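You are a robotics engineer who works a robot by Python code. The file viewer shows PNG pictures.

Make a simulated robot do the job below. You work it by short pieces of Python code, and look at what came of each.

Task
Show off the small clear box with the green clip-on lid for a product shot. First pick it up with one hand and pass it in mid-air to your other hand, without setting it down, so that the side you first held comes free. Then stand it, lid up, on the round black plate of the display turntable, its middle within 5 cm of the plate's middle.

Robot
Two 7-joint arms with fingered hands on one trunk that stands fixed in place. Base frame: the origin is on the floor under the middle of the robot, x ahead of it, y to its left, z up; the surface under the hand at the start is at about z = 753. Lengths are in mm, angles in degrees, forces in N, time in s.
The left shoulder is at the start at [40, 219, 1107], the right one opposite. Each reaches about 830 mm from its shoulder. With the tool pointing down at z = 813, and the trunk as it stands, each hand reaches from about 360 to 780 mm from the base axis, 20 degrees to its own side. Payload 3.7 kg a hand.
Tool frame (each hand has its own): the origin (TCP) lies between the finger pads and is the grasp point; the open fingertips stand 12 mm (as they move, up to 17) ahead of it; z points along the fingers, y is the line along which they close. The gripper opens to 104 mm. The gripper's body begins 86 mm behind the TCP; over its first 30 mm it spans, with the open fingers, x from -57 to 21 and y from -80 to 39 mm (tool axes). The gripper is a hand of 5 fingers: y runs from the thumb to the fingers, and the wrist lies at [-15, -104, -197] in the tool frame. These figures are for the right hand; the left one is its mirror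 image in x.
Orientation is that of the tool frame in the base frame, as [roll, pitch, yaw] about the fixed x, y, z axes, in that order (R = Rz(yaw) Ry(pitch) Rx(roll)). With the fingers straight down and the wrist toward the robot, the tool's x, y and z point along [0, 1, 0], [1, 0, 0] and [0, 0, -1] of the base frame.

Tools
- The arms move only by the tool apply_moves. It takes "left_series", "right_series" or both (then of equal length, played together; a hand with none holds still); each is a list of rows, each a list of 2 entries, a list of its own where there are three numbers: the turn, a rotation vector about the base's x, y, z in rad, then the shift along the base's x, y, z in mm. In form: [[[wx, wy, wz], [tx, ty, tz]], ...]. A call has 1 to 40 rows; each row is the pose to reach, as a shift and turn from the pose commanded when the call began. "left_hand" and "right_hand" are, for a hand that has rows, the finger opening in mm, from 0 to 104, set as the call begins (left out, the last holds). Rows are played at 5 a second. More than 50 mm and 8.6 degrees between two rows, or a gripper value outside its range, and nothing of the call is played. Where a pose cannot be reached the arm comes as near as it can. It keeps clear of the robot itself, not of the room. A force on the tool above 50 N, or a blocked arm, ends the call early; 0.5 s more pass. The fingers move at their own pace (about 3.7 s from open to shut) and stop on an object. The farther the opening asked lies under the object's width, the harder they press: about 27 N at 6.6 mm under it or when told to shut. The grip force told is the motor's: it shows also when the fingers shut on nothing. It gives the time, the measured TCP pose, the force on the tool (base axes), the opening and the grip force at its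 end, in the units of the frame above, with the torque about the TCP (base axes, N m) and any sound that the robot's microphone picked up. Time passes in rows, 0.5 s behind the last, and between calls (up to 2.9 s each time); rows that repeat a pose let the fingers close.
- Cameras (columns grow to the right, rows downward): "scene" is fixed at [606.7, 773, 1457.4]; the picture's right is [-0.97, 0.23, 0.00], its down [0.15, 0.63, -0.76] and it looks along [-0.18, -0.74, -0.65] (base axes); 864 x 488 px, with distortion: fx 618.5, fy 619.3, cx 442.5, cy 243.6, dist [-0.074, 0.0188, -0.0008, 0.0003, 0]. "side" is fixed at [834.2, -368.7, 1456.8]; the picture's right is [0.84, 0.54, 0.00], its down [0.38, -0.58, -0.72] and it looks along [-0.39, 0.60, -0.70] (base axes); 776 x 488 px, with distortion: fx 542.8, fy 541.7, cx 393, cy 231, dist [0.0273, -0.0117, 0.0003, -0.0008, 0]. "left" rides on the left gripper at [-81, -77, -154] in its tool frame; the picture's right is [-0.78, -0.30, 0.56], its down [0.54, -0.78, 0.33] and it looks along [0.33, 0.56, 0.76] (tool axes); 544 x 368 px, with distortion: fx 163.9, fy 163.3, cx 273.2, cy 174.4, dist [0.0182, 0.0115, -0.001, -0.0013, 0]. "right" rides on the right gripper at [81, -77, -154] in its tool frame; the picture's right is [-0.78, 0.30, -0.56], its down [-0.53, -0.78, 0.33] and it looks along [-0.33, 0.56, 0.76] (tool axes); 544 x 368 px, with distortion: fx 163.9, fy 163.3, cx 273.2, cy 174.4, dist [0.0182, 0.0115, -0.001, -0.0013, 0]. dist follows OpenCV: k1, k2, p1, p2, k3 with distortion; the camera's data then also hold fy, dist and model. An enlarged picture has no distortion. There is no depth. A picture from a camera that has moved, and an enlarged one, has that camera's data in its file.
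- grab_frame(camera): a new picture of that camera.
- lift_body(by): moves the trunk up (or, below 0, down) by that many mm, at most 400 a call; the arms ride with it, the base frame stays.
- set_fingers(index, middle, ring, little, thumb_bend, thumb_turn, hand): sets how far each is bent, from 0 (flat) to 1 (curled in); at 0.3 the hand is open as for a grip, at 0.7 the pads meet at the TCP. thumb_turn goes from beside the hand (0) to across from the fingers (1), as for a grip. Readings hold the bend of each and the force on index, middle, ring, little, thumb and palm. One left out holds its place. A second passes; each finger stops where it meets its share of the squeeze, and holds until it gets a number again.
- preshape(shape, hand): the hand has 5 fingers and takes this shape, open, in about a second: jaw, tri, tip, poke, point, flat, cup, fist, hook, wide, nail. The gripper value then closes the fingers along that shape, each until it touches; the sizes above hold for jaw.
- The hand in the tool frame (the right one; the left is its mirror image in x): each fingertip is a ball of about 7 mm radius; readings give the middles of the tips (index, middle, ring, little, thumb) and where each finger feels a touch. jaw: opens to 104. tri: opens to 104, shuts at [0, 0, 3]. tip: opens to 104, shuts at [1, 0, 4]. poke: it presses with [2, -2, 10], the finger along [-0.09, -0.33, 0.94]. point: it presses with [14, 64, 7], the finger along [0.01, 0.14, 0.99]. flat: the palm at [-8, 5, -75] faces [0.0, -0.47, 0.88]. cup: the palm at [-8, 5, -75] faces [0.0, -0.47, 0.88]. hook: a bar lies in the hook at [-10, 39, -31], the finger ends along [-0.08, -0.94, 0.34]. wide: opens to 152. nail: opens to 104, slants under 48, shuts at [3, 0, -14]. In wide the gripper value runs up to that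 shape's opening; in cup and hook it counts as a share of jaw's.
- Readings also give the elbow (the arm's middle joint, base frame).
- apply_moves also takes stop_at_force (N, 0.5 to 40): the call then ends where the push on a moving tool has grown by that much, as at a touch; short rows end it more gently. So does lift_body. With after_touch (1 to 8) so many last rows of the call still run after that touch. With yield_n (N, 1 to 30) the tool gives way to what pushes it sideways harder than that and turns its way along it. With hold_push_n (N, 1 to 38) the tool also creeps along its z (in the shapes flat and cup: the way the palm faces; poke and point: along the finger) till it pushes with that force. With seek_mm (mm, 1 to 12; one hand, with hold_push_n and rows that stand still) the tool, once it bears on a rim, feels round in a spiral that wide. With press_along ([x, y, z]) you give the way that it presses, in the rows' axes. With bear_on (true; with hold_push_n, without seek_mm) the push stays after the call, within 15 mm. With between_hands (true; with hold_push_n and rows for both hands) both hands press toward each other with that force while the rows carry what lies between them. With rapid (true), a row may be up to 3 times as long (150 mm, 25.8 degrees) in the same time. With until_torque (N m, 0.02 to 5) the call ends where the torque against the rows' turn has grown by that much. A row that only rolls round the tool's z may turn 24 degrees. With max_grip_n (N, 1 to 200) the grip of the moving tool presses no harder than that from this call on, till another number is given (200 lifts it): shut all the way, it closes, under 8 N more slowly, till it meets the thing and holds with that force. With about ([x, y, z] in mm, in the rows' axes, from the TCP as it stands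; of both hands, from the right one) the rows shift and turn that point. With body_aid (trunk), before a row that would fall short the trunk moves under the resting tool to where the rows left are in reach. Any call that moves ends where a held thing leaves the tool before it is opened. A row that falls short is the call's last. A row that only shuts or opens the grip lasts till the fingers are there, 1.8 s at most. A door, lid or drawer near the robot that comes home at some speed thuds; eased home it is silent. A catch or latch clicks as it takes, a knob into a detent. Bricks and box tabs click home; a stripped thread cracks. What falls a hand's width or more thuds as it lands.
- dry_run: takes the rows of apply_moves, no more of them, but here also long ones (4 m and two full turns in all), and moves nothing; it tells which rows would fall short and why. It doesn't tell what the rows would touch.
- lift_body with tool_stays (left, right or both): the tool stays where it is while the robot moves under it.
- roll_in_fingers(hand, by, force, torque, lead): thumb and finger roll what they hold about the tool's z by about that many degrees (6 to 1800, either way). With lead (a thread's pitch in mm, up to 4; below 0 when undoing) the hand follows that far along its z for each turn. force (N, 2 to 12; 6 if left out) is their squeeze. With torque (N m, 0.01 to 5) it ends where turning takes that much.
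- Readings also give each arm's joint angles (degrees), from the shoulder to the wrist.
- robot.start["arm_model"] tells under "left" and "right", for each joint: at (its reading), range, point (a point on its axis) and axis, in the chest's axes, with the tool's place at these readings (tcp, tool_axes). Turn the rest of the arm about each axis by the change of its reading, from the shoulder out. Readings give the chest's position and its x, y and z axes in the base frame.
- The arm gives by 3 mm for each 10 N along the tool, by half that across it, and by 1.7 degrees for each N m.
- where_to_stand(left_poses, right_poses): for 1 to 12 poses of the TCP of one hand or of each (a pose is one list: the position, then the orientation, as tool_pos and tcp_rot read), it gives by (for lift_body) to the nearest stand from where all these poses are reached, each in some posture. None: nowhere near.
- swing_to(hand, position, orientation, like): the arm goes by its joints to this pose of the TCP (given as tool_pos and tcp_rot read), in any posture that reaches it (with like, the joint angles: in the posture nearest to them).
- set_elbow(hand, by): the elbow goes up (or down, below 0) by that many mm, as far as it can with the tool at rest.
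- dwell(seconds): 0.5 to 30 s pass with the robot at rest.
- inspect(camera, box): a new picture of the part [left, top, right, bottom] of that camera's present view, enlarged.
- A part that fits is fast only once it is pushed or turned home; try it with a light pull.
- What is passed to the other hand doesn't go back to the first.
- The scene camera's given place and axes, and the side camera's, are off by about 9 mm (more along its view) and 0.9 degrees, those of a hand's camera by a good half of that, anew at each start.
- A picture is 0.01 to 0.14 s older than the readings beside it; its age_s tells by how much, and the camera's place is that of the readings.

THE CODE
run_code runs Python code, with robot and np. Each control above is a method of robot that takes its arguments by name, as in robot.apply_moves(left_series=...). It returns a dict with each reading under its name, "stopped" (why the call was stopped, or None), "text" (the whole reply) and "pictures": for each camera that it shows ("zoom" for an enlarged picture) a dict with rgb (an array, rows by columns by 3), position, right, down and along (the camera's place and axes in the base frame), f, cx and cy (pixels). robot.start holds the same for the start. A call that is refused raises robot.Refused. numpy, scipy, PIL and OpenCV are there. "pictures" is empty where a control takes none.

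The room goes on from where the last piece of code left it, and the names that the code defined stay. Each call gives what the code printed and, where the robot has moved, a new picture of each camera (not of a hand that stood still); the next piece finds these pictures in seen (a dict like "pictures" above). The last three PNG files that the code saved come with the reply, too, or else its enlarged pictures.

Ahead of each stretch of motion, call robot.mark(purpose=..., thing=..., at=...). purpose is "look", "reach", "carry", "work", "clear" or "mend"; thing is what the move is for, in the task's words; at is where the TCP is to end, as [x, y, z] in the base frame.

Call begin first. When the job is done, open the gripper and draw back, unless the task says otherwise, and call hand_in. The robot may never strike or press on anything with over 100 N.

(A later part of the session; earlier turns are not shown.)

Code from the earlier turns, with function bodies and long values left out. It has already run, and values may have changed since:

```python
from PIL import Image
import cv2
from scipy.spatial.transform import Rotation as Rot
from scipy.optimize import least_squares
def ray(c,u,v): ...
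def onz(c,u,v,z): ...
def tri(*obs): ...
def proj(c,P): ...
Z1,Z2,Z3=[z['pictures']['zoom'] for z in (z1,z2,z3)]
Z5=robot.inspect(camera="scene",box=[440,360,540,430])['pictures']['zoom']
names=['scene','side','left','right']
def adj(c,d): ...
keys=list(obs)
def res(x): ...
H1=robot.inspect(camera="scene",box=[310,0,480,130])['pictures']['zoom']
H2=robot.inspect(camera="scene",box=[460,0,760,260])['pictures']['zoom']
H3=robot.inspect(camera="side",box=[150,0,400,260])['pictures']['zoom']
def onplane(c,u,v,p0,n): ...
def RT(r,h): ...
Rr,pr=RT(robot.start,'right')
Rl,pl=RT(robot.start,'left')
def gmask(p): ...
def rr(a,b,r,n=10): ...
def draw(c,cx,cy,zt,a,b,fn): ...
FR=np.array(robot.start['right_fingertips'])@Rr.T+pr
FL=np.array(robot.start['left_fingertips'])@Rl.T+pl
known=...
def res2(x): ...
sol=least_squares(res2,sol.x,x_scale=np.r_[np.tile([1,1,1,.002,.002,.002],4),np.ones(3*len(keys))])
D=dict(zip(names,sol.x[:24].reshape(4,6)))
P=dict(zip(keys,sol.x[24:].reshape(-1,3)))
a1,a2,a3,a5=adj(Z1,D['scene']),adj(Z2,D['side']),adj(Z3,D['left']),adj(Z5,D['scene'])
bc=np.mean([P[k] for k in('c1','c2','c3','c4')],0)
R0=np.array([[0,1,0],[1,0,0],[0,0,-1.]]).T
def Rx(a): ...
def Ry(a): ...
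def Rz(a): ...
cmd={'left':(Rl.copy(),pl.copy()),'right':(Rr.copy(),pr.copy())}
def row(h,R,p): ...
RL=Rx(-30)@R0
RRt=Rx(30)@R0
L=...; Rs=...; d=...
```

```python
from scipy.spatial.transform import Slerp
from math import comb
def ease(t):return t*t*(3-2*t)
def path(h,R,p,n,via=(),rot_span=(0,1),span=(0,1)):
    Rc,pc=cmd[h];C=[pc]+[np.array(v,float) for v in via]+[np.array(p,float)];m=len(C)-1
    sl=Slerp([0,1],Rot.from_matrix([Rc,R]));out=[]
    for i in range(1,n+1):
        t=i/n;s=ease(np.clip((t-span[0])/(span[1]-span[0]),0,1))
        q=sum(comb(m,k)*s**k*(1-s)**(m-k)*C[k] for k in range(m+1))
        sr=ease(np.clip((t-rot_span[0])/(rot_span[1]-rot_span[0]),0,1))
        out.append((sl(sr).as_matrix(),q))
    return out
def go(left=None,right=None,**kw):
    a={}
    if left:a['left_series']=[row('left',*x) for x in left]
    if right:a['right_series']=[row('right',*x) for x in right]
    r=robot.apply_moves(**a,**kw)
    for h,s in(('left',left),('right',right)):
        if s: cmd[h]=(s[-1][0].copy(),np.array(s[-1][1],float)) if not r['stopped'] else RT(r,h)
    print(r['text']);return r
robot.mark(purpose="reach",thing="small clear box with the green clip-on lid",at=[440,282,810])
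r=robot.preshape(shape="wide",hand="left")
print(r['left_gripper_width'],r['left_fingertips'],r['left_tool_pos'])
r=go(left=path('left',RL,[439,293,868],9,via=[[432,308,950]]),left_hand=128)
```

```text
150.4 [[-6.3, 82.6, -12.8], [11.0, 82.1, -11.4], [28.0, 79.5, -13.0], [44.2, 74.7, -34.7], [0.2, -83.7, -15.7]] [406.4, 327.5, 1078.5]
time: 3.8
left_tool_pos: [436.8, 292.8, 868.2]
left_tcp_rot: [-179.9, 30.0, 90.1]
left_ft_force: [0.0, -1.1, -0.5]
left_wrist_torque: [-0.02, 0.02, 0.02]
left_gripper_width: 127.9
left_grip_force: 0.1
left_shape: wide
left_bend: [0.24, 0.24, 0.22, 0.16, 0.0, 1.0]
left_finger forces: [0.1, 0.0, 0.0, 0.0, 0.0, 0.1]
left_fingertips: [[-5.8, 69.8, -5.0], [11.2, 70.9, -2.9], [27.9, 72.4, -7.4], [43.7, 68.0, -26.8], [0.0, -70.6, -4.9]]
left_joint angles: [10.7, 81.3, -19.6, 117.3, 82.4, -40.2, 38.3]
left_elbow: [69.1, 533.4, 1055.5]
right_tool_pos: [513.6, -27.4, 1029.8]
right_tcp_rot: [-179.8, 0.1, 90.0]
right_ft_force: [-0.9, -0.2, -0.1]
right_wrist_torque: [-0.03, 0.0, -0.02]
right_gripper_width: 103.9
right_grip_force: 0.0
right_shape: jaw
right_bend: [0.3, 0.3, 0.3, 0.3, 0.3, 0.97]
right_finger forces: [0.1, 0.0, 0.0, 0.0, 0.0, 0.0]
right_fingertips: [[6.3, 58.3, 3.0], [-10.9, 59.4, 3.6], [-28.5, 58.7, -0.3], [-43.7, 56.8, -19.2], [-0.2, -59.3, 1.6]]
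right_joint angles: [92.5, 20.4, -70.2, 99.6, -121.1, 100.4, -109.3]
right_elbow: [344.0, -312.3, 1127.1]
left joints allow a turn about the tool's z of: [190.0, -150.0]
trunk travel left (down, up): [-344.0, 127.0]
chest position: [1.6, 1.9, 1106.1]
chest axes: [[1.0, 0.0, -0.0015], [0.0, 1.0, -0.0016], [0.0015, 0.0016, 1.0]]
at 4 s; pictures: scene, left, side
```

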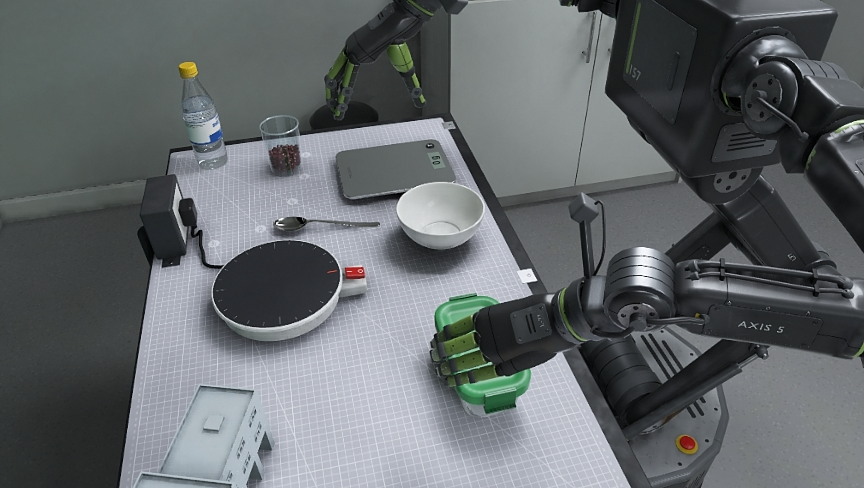

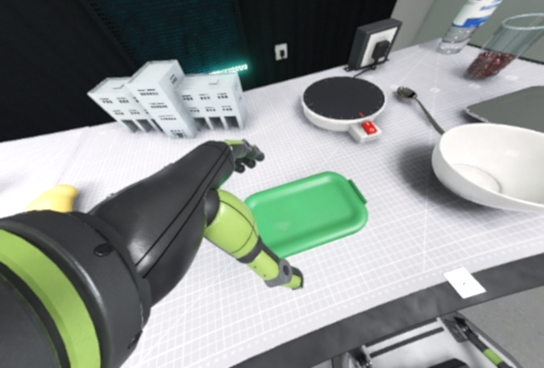

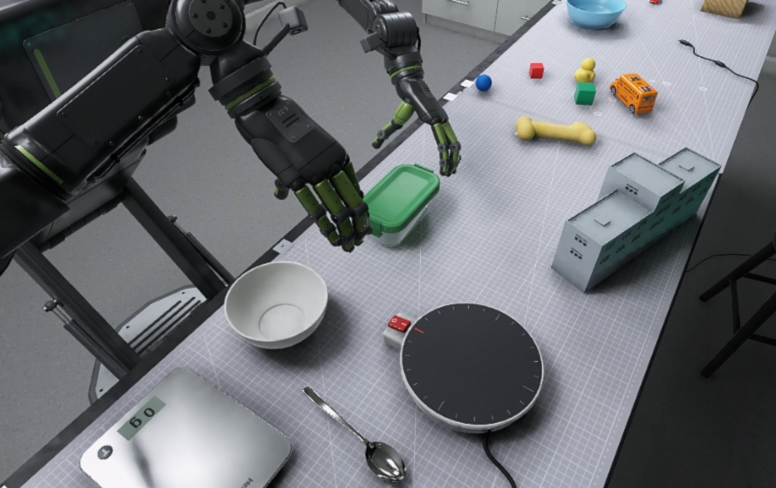

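```python
r1=r
R1,p1=RT(r1,'left');FL1=np.array(r1['left_fingertips'])@R1.T+p1
G1=robot.inspect(camera="side",box=[350,115,480,250])['pictures']['zoom']
G2=robot.inspect(camera="left",box=[210,130,390,300])['pictures']['zoom']
G3=robot.inspect(camera="scene",box=[410,285,570,425])['pictures']['zoom']
def dhand(h,R):
    Rs=(Rl if h=='left' else Rr);M=R@Rs.T
    return np.r_[M@D[h][:3],M@D[h][3:]]
for i,(c,d) in enumerate([(G1,D['side']),(G2,dhand('left',R1)),(G3,D['scene'])]):
    ca=adj(c,d);im=cv2.resize(c['rgb'],None,fx=2,fy=2,interpolation=cv2.INTER_CUBIC)
    uv=proj(ca,np.r_[FL1,[P[k] for k in('c1','c2','c3','c4')]])*2+.5
    print(uv.round().tolist())
    for u,v in uv:cv2.circle(im,(int(round(u)),int(round(v))),2,(255,0,0),-1)
    Image.fromarray(im).save(f'z{i}.png')
```

```text
[[977.0, 410.0], [1007.0, 416.0], [1044.0, 396.0], [1077.0, 312.0], [500.0, 216.0], [903.0, 401.0], [771.0, 351.0], [537.0, 781.0], [397.0, 717.0]]
[[376.0, 131.0], [338.0, 162.0], [289.0, 182.0], [209.0, 199.0], [537.0, 670.0], [287.0, 383.0], [315.0, 510.0], [772.0, 221.0], [844.0, 324.0]]
[[501.0, 406.0], [514.0, 505.0], [529.0, 598.0], [589.0, 669.0], [1264.0, 290.0], [827.0, 755.0], [1039.0, 708.0], [580.0, 90.0], [767.0, 57.0]]
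at 4 s; pictures: z0.png, z1.png, z2.png
```

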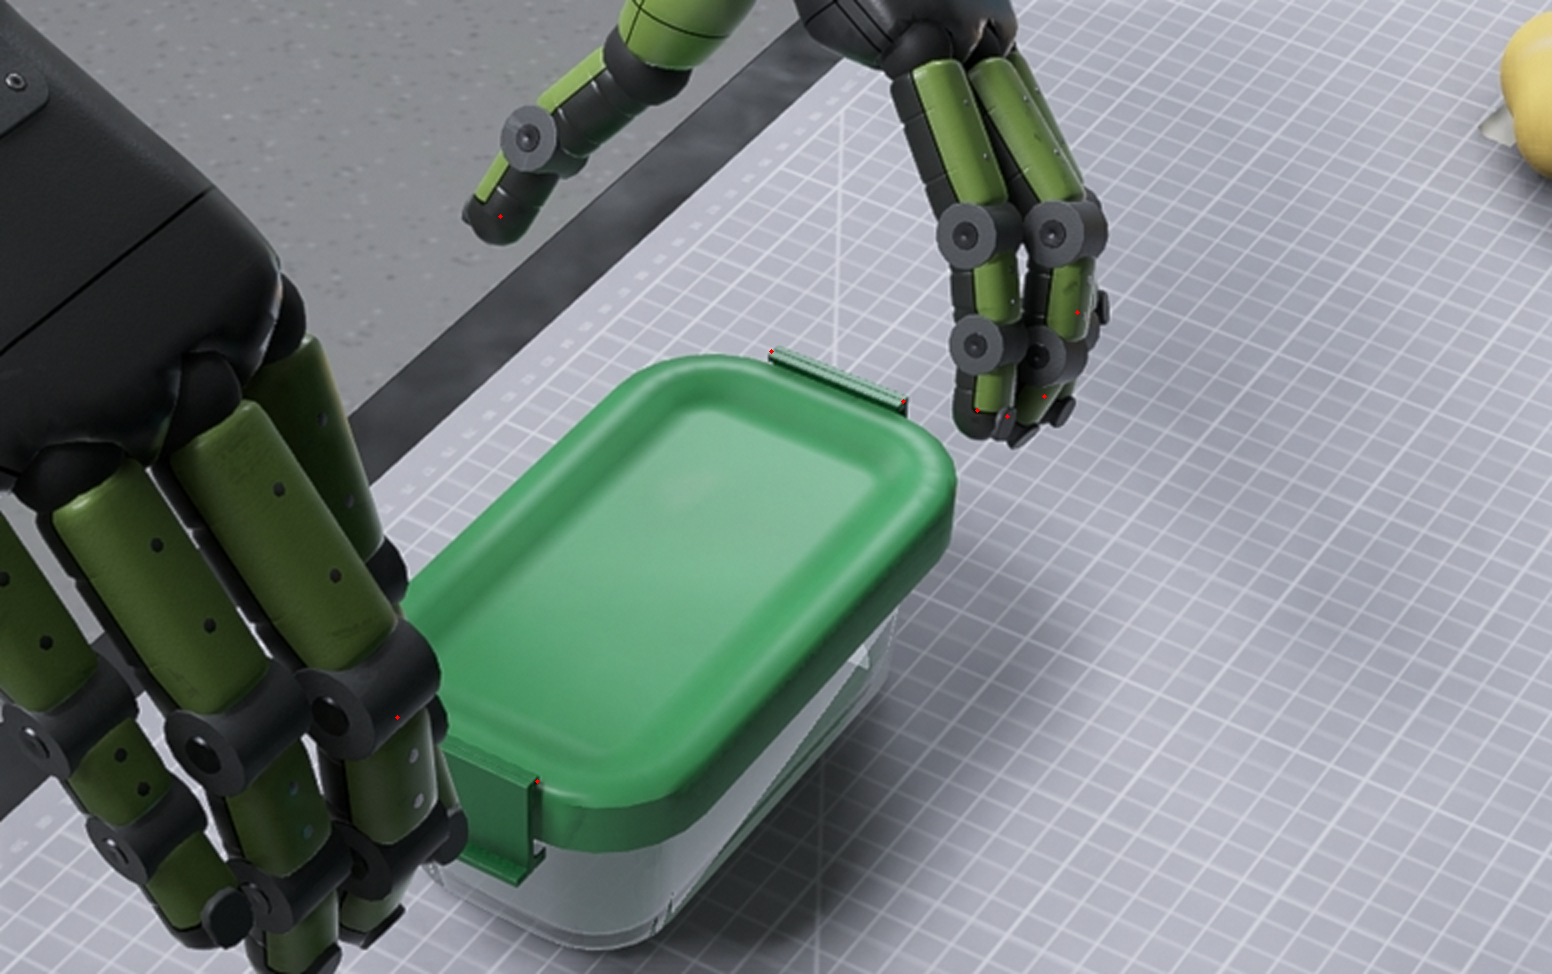

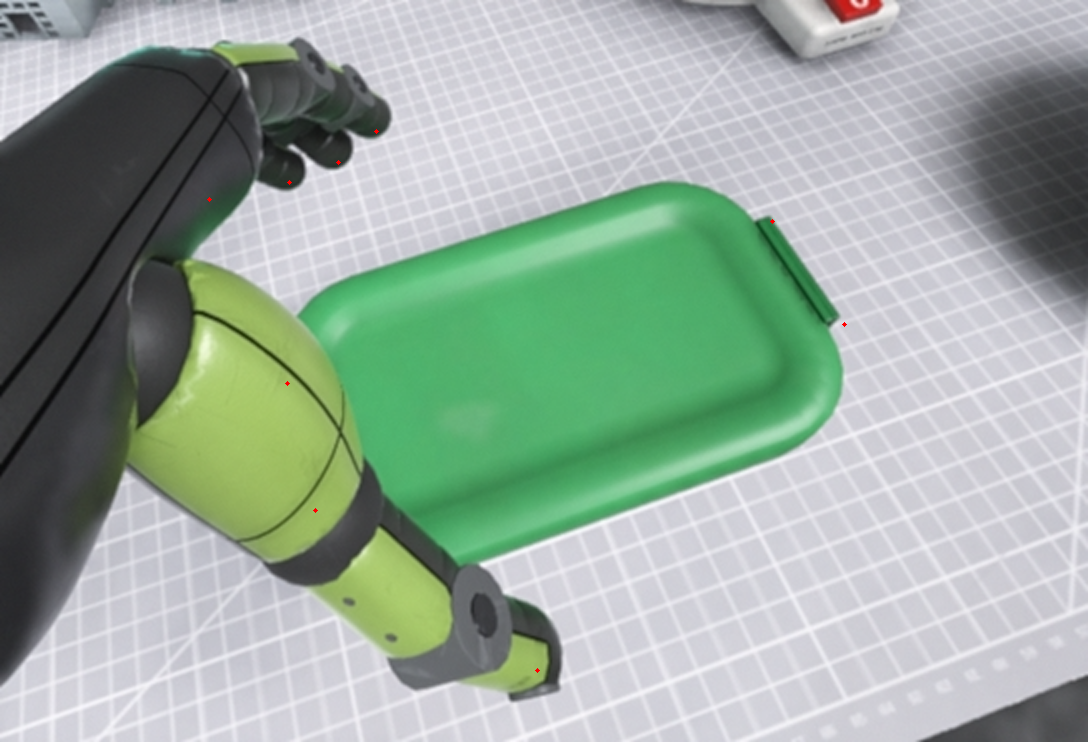

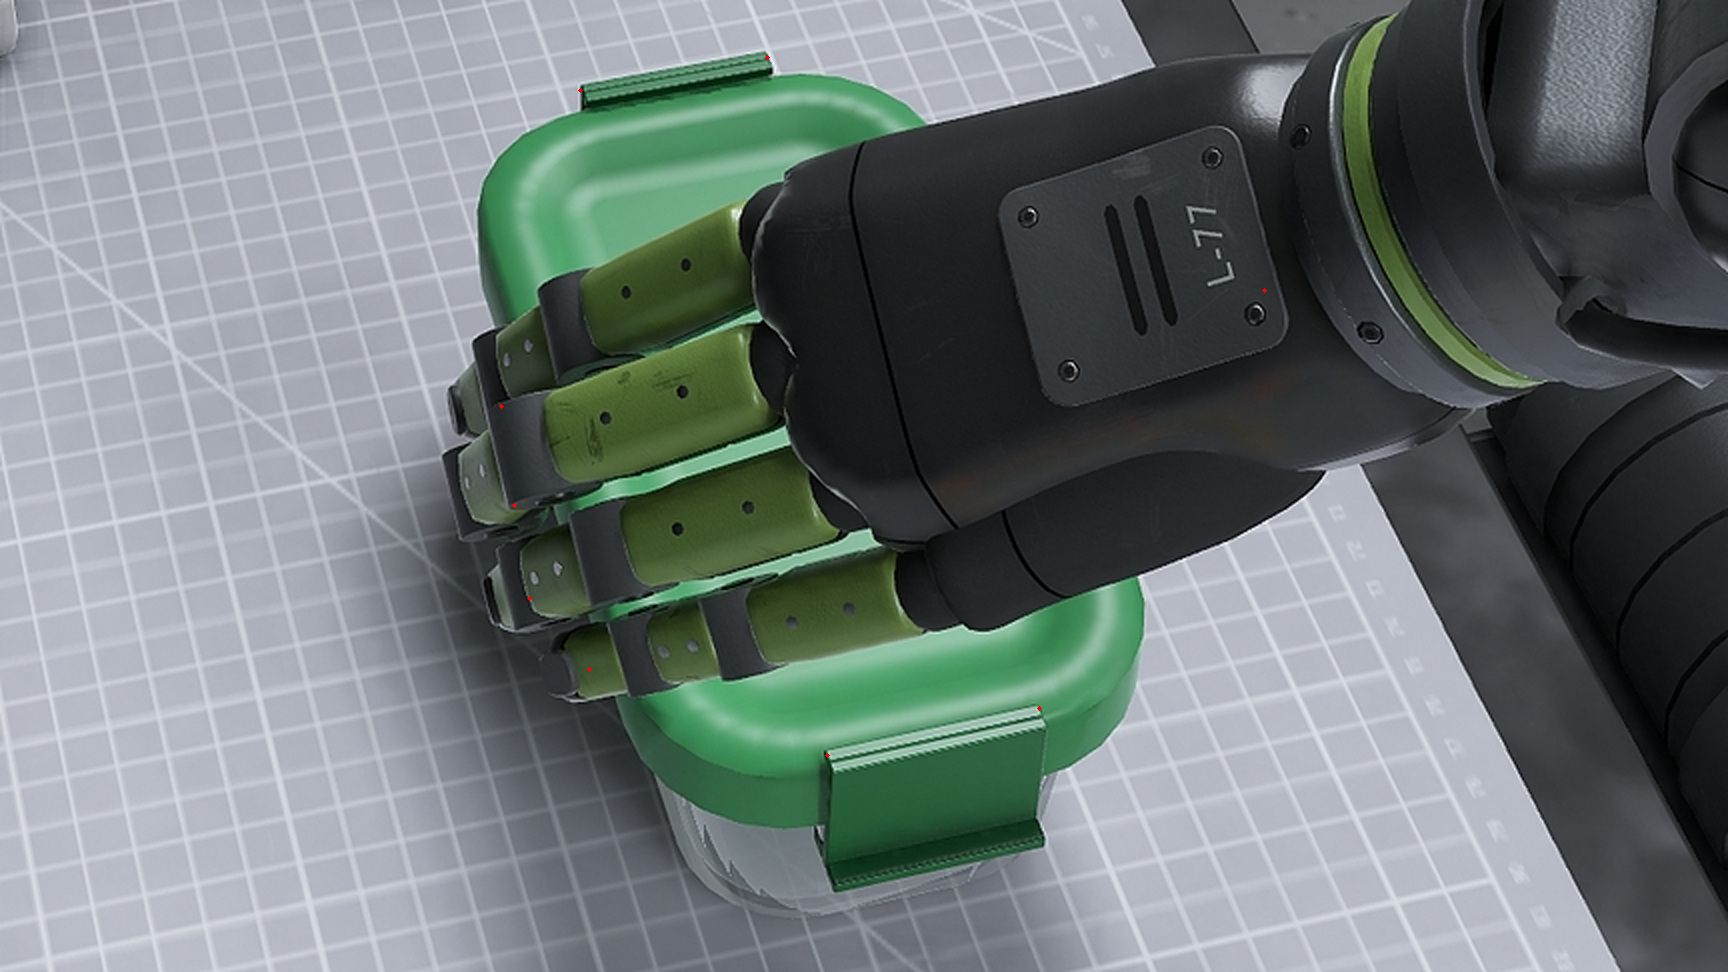

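```python
h=lambda a:a/2-.25
known+= [('side',G1,h(498),h(214),FL1[4]),('side',G1,h(976),h(415),FL1[0])]
def res3(x):
    Dd=dict(zip(names,x[:24].reshape(4,6)));Pp=dict(zip(keys,x[24:].reshape(-1,3)));r=list(res2(x))
    M=R1@Rl.T;c=adj(G2,np.r_[M@Dd['left'][:3],M@Dd['left'][3:]])
    for u,v,p in[(371,118,FL1[0]),(333,149,FL1[1]),(285,170,FL1[2]),(532,658,FL1[4]),(765,219,Pp['c3']),(833,321,Pp['c4'])]:
        r+=list((proj(c,p)[0]-[h(u),h(v)])/1.5)
    return np.array(r)
sol=least_squares(res3,sol.x,x_scale=np.r_[np.tile([1,1,1,.002,.002,.002],4),np.ones(3*len(keys))])
D=dict(zip(names,sol.x[:24].reshape(4,6)));P=dict(zip(keys,sol.x[24:].reshape(-1,3)))
print(sol.cost)
for n in names:print(n,D[n][:3],np.degrees(D[n][3:])*10)
for k in keys:print(k,P[k])
bc=np.mean([P[k] for k in('c1','c2','c3','c4')],0);print(bc)
g1,g3=adj(G1,D['side']),adj(G3,D['scene']);g2=adj(G2,dhand('left',R1));a1=adj(Z1,D['scene']);a3=adj(Z3,D['left'])
for z in(820,815,810,805,800):
    print(z,'+x skirt bottom: side',onz(g1,h(830),h(681),z)[0].round(1),'scene',onz(a1,295,248,z)[0].round(1),'| -x: left',onz(g2,h(650),h(499),z)[0].round(1),onz(a3,300,263,z)[0].round(1),'| +x top: left',onz(g2,h(500),h(233),z)[0].round(1),'| ends',onz(g3,h(800),h(827),z)[1].round(1),onz(g1,h(560),h(846),z)[1].round(1))
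```

```text
30.846483139820048
scene [13.6 -4.5 -7.6] [-0.6  0.6 -7.1]
side [ 1.4  2.1 -1.9] [-4.8 -5.1  4. ]
left [ 2.7  1.8 -3.1] [ 0.8 -6.4  0.2]
right [-7.4  0.3  7.5] [-0.4  0.6  0.6]
red [607.9  41.7 792. ]
py [700.2 134.3 792.1]
px [792.4  42.6 792. ]
my [700.1 -50.  792. ]
c1 [459.4 341.5 823.2]
c2 [419.6 341.  823. ]
c3 [460.4 172.4 823.3]
c4 [420.6 172.6 823.1]
[440.  256.9 823.2]
820 +x skirt bottom: side 497.5 scene 491.8 | -x: left 392.3 389.3 | +x top: left 487.9 | ends 352.7 160.2
815 +x skirt bottom: side 494.9 scene 490.8 | -x: left 393.0 390.1 | +x top: left 490.7 | ends 349.4 164.3
810 +x skirt bottom: side 492.2 scene 489.8 | -x: left 393.7 390.8 | +x top: left 493.6 | ends 346.1 168.5
805 +x skirt bottom: side 489.5 scene 488.8 | -x: left 394.3 391.5 | +x top: left 496.5 | ends 342.7 172.6
800 +x skirt bottom: side 486.9 scene 487.8 | -x: left 395.0 392.2 | +x top: left 499.3 | ends 339.4 176.8
at 4 s; pictures: none, as the robot has not moved
```

```python
r=go(left=path('left',RL,[442,282,809],5))
if not r['stopped'] and max(r['left_finger forces'])<1:
    r=go(left=[cmd['left']]*6,left_hand=86)
    G1=robot.inspect(camera="side",box=[350,130,470,255])['pictures']['zoom']
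    G2=robot.inspect(camera="left",box=[190,100,430,320])['pictures']['zoom']
    G3=robot.inspect(camera="scene",box=[410,285,570,425])['pictures']['zoom']
    for i,p in enumerate([G1,G2,G3]):Image.fromarray(p['rgb']).save(f'z{i}.png')
```

```text
time: 5.2
left_tool_pos: [439.9, 281.1, 808.6]
left_tcp_rot: [-179.9, 30.1, 90.1]
left_ft_force: [0.6, 0.3, 0.4]
left_wrist_torque: [0.01, -0.01, 0.0]
left_gripper_width: 127.9
left_grip_force: 0.0
left_shape: wide
left_bend: [0.24, 0.24, 0.22, 0.16, 0.0, 1.0]
left_finger forces: [0.0, 0.0, 0.1, 0.0, 0.0, 0.0]
left_fingertips: [[-5.8, 69.8, -5.0], [11.2, 70.9, -2.9], [27.9, 72.4, -7.4], [43.7, 68.0, -26.8], [0.0, -70.6, -4.9]]
left_joint angles: [9.2, 73.1, -24.0, 113.9, 73.3, -38.0, 37.8]
left_elbow: [75.5, 521.1, 1010.0]
right_tool_pos: [513.6, -27.3, 1029.7]
right_tcp_rot: [-179.8, 0.1, 90.0]
right_ft_force: [-0.3, 0.2, -0.3]
right_wrist_torque: [-0.02, -0.02, -0.04]
right_gripper_width: 103.9
right_grip_force: 0.0
right_shape: jaw
right_bend: [0.3, 0.3, 0.3, 0.3, 0.3, 0.97]
right_finger forces: [0.1, 0.1, 0.0, 0.0, 0.0, 0.0]
right_fingertips: [[6.3, 58.3, 3.0], [-10.9, 59.4, 3.6], [-28.5, 58.7, -0.3], [-43.7, 56.8, -19.2], [-0.2, -59.3, 1.6]]
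right_joint angles: [92.5, 20.3, -70.2, 99.6, -121.1, 100.4, -109.3]
right_elbow: [344.0, -312.3, 1127.1]
left joints allow a turn about the tool's z of: [180.0, -140.0]
trunk travel left (down, up): [-344.0, 127.0]
chest position: [1.6, 1.8, 1106.0]
chest axes: [[1.0, 0.0, -0.0016], [0.0, 1.0, -0.0016], [0.0016, 0.0016, 1.0]]
time: 7.3
left_tool_pos: [441.0, 281.3, 810.0]
left_tcp_rot: [179.9, 30.1, 90.0]
left_ft_force: [-1.3, -0.7, 3.0]
left_mean force: [-0.86, -0.04, 1.88]
left_wrist_torque: [-0.05, -0.08, 0.03]
left_gripper_width: 95.7
left_grip_force: 14.2
left_shape: wide
left_bend: [0.31, 0.34, 0.36, 0.38, 0.35, 0.97]
left_finger forces: [8.4, 3.1, 2.5, 0.0, 14.3, 0.0]
left_fingertips: [[-6.7, 57.2, 2.8], [10.4, 53.7, 3.4], [27.8, 52.4, 0.7], [42.5, 51.3, -15.8], [-0.6, -56.1, 3.2]]
left_touch: [[-5.4, 49.2, -9.0], [9.6, 48.6, 2.3], [26.5, 49.3, -8.9], -, [-0.9, -47.7, -12.0]]
left_joint angles: [9.2, 73.2, -24.0, 114.0, 73.2, -37.9, 37.9]
left_elbow: [75.5, 521.1, 1010.0]
right_tool_pos: [513.4, -27.4, 1029.8]
right_tcp_rot: [-179.8, 0.1, 90.0]
right_ft_force: [0.9, -0.2, 0.0]
right_mean force: [-0.12, 0.11, 0.03]
right_wrist_torque: [0.01, 0.02, 0.02]
right_gripper_width: 103.9
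right_grip_force: 0.1
right_shape: jaw
right_bend: [0.3, 0.3, 0.3, 0.3, 0.3, 0.97]
right_finger forces: [0.0, 0.0, 0.0, 0.0, 0.0, 0.0]
right_fingertips: [[6.3, 58.3, 3.0], [-10.9, 59.4, 3.6], [-28.5, 58.7, -0.3], [-43.7, 56.8, -19.2], [-0.2, -59.3, 1.6]]
right_joint angles: [92.5, 20.3, -70.3, 99.5, -121.1, 100.4, -109.4]
right_elbow: [344.0, -312.3, 1127.1]
left joints allow a turn about the tool's z of: [180.0, -140.0]
trunk travel left (down, up): [-344.0, 127.0]
chest position: [1.7, 1.8, 1105.2]
chest axes: [[1.0, 0.0, -0.0011], [0.0, 1.0, -0.0014], [0.0011, 0.0014, 1.0]]
at 7 s; pictures: scene, left, side, z0.png, z1.png, z2.png
```

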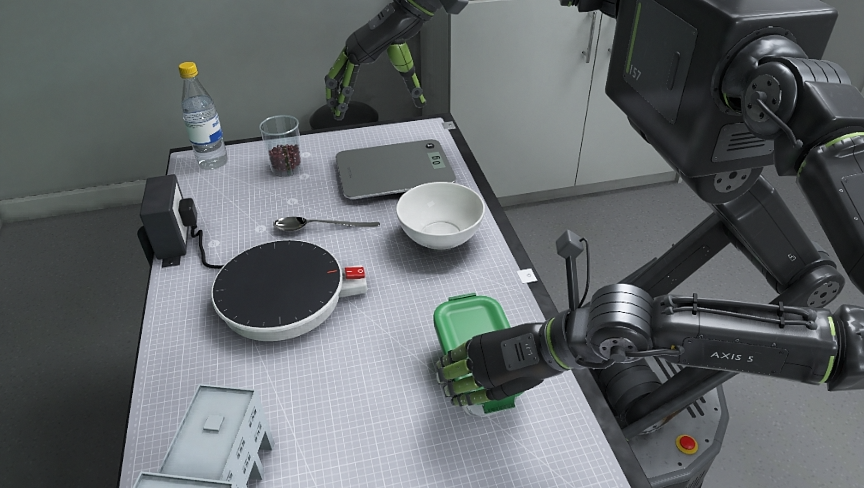

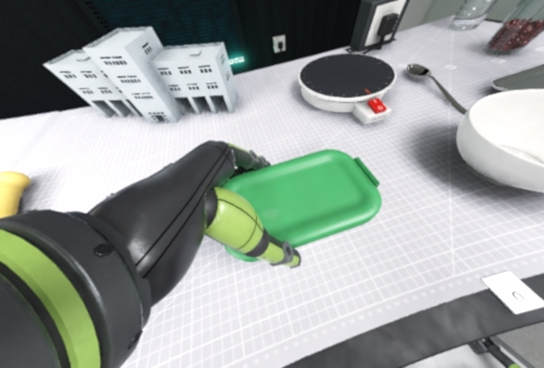

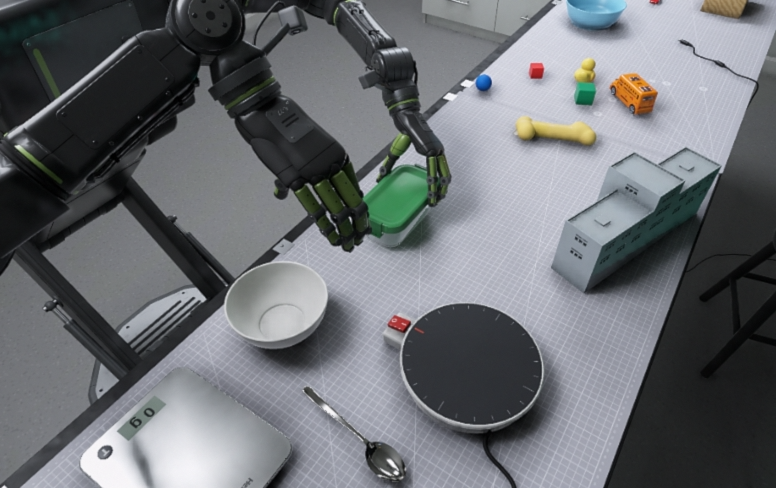

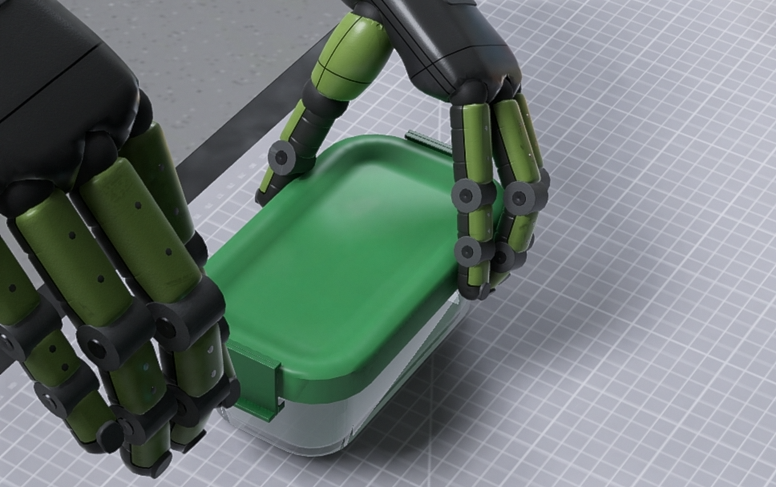

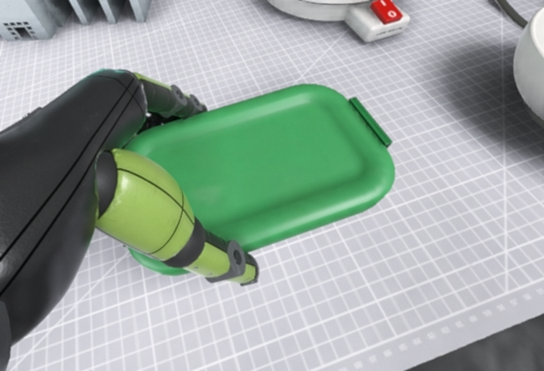

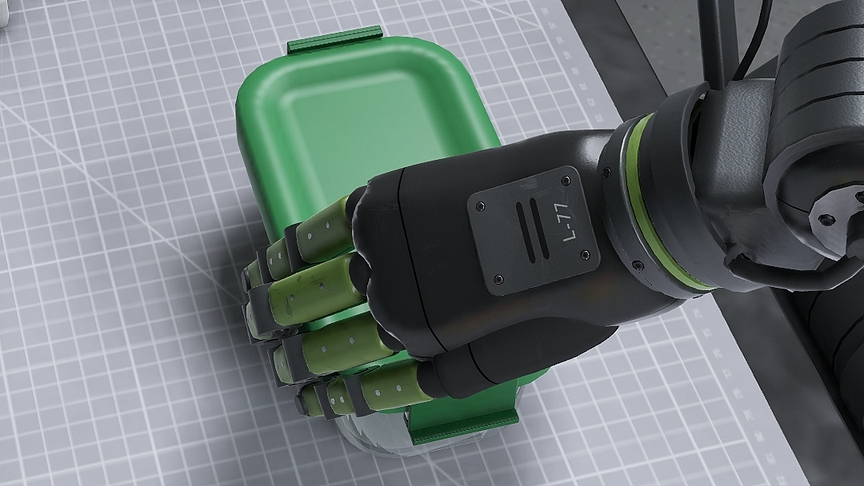

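```python
rg=r
robot.mark(purpose="carry",thing="small clear box with the green clip-on lid",at=[500,156,930])
r=go(left=path('left',RL,[443,280,849],4))
G1=robot.inspect(camera="side",box=[350,115,475,250])['pictures']['zoom']
G2b=robot.inspect(camera="left",box=[190,100,430,320])['pictures']['zoom']
G3=robot.inspect(camera="scene",box=[410,265,570,415])['pictures']['zoom']
for i,p in enumerate([G1,G2b,G3]):Image.fromarray(p['rgb']).save(f'z{i}.png')
```

```text
time: 8.5
left_tool_pos: [440.9, 279.2, 849.8]
left_tcp_rot: [-180.0, 30.1, 89.9]
left_ft_force: [0.0, -0.5, 0.0]
left_wrist_torque: [-0.01, -0.03, 0.0]
left_gripper_width: 56.1
left_grip_force: 0.0
left_shape: wide
left_bend: [0.43, 0.41, 0.4, 0.38, 0.41, 1.0]
left_finger forces: [0.0, 0.0, 0.0, 0.1, 0.1, 0.1]
left_fingertips: [[-6.0, 41.4, 5.8], [10.7, 44.9, 3.8], [26.9, 46.2, 0.9], [42.5, 51.3, -15.8], [-0.3, -27.5, 5.5]]
left_joint angles: [12.1, 76.2, -21.6, 117.0, 76.3, -42.0, 40.4]
left_elbow: [76.0, 523.8, 1031.1]
right_tool_pos: [513.7, -27.4, 1029.7]
right_tcp_rot: [-179.8, 0.1, 90.0]
right_ft_force: [-0.9, -0.4, 0.6]
right_wrist_torque: [0.02, 0.01, -0.02]
right_gripper_width: 103.9
right_grip_force: 0.0
right_shape: jaw
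right_bend: [0.3, 0.3, 0.3, 0.3, 0.3, 0.97]
right_finger forces: [0.0, 0.0, 0.1, 0.0, 0.0, 0.0]
right_fingertips: [[6.3, 58.3, 3.0], [-10.9, 59.4, 3.6], [-28.5, 58.7, -0.3], [-43.7, 56.8, -19.2], [-0.2, -59.3, 1.6]]
right_joint angles: [92.5, 20.3, -70.2, 99.6, -121.1, 100.4, -109.3]
right_elbow: [344.0, -312.3, 1127.1]
left joints allow a turn about the tool's z of: [190.0, -140.0]
trunk travel left (down, up): [-344.0, 128.0]
chest position: [2.2, 2.1, 1105.1]
chest axes: [[1.0, 0.0, -0.0016], [0.0, 1.0, -0.0016], [0.0016, 0.0016, 1.0]]
stopped in row 4 (left hand): the held thing left the tool; the commanded pose is now the measured one
at 9 s; pictures: scene, left, side, z0.png, z1.png, z2.png
```

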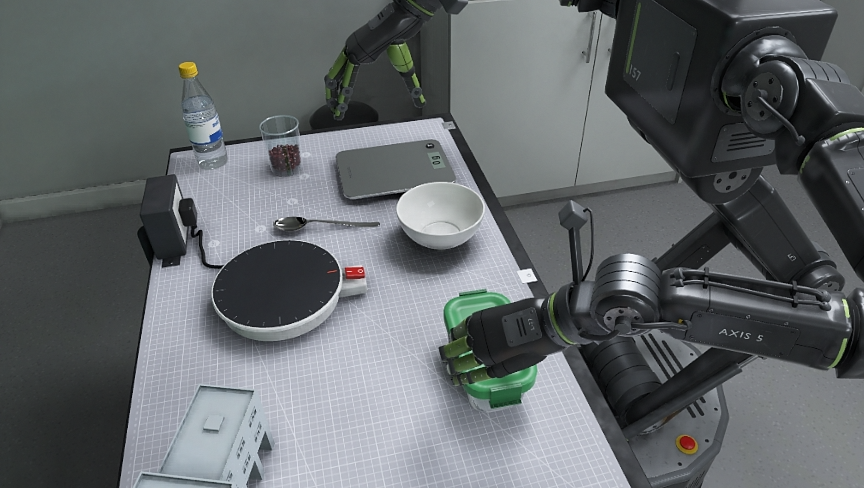

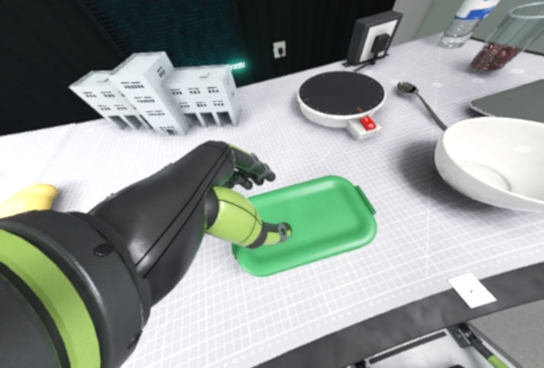

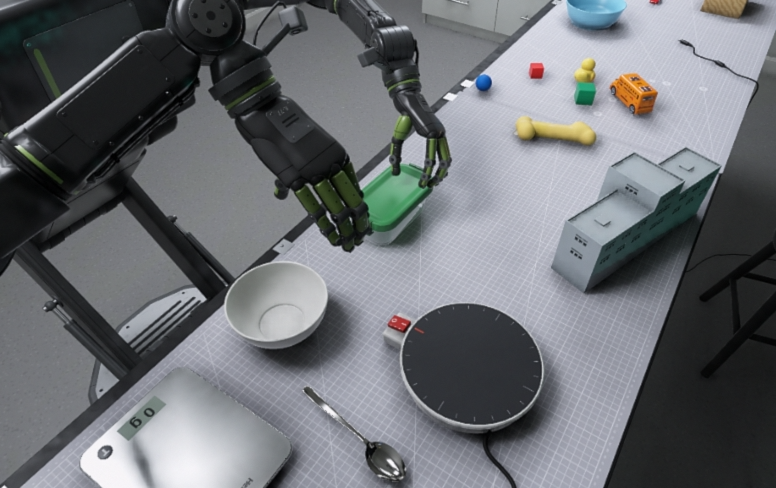

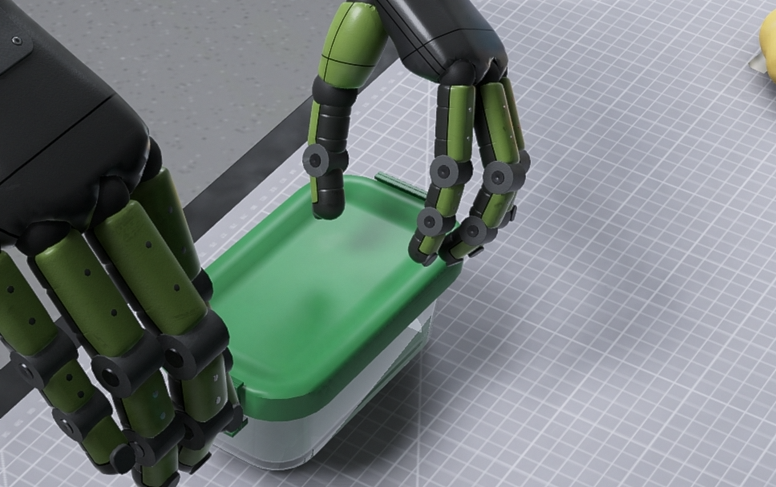

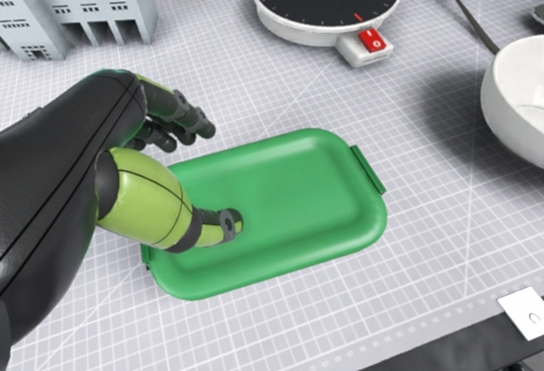

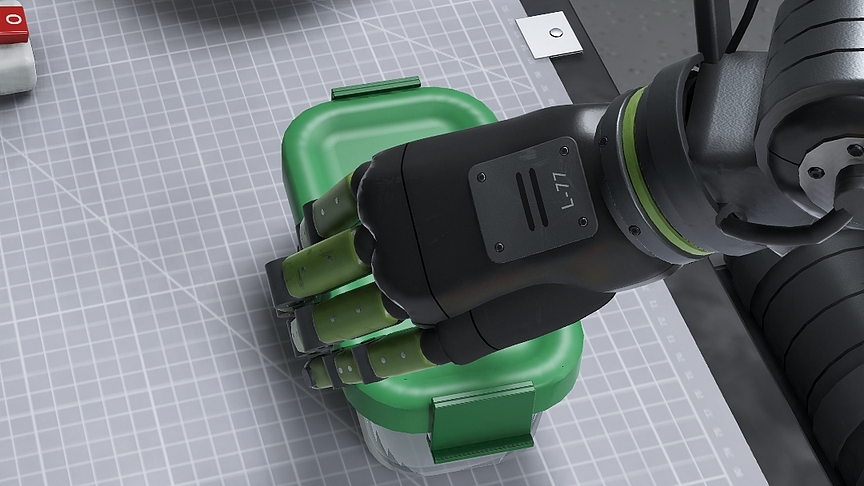

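```python
r2=r
R2,p2=RT(r2,'left');Rg,pg=RT(rg,'left')
Gg=adj(robot.inspect(camera="side",box=[350,130,470,255])['pictures']['zoom'],D['side'])
g2=adj(G2,dhand('left',Rg))
print('tips in grip view',proj(Gg,np.array(rg['left_fingertips'])@Rg.T+pg).tolist())
for nm,u,v,xs in[('IP cap',281,157,(-9,-12)),('MCP',322,100,(0,-3)),('idx PIP',468,196,(-14,-20)),('idx DIP',469,252,(-13,-17)),('mid PIP',520,197,(2,0)),('mid DIP',505,258,(3,1))]:
    print(nm,[((onplane(Gg,u,v,pg+Rg[:,0]*x,Rg[:,0])-pg)@Rg).round(1).tolist() for x in xs])
p,e=tri((Gg,281,157),(g2,236,257));print('IP tri',(p-pg)@Rg,e)
g3=adj(G3,D['scene'])
for u,v in[(433,399),(532,381),(332,90),(419,77)]:print(onz(g3,u,v,823.2))
im=cv2.resize(G2['rgb'][50:310,80:320],None,fx=4,fy=4,interpolation=cv2.INTER_CUBIC)
gam=lambda a:np.clip(255*(a/255.)**.6,0,255).astype(np.uint8)
Image.fromarray(gam(im)).save('z0.png')
K1=robot.inspect(camera="side",box=[375,108,465,195])['pictures']['zoom']
Image.fromarray(gam(cv2.resize(K1['rgb'],None,fx=2,fy=2,interpolation=cv2.INTER_CUBIC))).save('z1.png')
K2=robot.inspect(camera="scene",box=[320,35,440,125])['pictures']['zoom']
Image.fromarray(gam(cv2.resize(K2['rgb'],None,fx=2,fy=2,interpolation=cv2.INTER_CUBIC))).save('z2.png')
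```

```text
tips in grip view [[472.6992962356296, 285.44458108761853], [480.99952628233405, 279.94707209074], [495.439955627394, 269.77977336560747], [516.4080649596492, 233.62394296656007], [273.93205406904593, 198.1975898360336]]
IP cap [[-9.0, -54.2, -18.9], [-12.0, -52.7, -19.6]]
MCP [[-0.0, -46.3, -49.7], [-3.0, -44.8, -50.3]]
idx PIP [[-14.0, 44.6, -36.5], [-20.0, 47.0, -37.9]]
idx DIP [[-13.0, 53.0, -12.6], [-17.0, 54.5, -13.6]]
mid PIP [[2.0, 62.5, -41.6], [-0.0, 63.2, -42.0]]
mid DIP [[3.0, 64.4, -12.5], [1.0, 65.1, -13.0]]
IP tri [ -9.6 -52.1 -20. ] [1.8, 1.8]
[450.2 335.4 823.2]
[410.7 336.6 823.2]
[443.7 165.6 823.2]
[403.7 167.2 823.2]
at 9 s; pictures: z0.png, z1.png, z2.png
```

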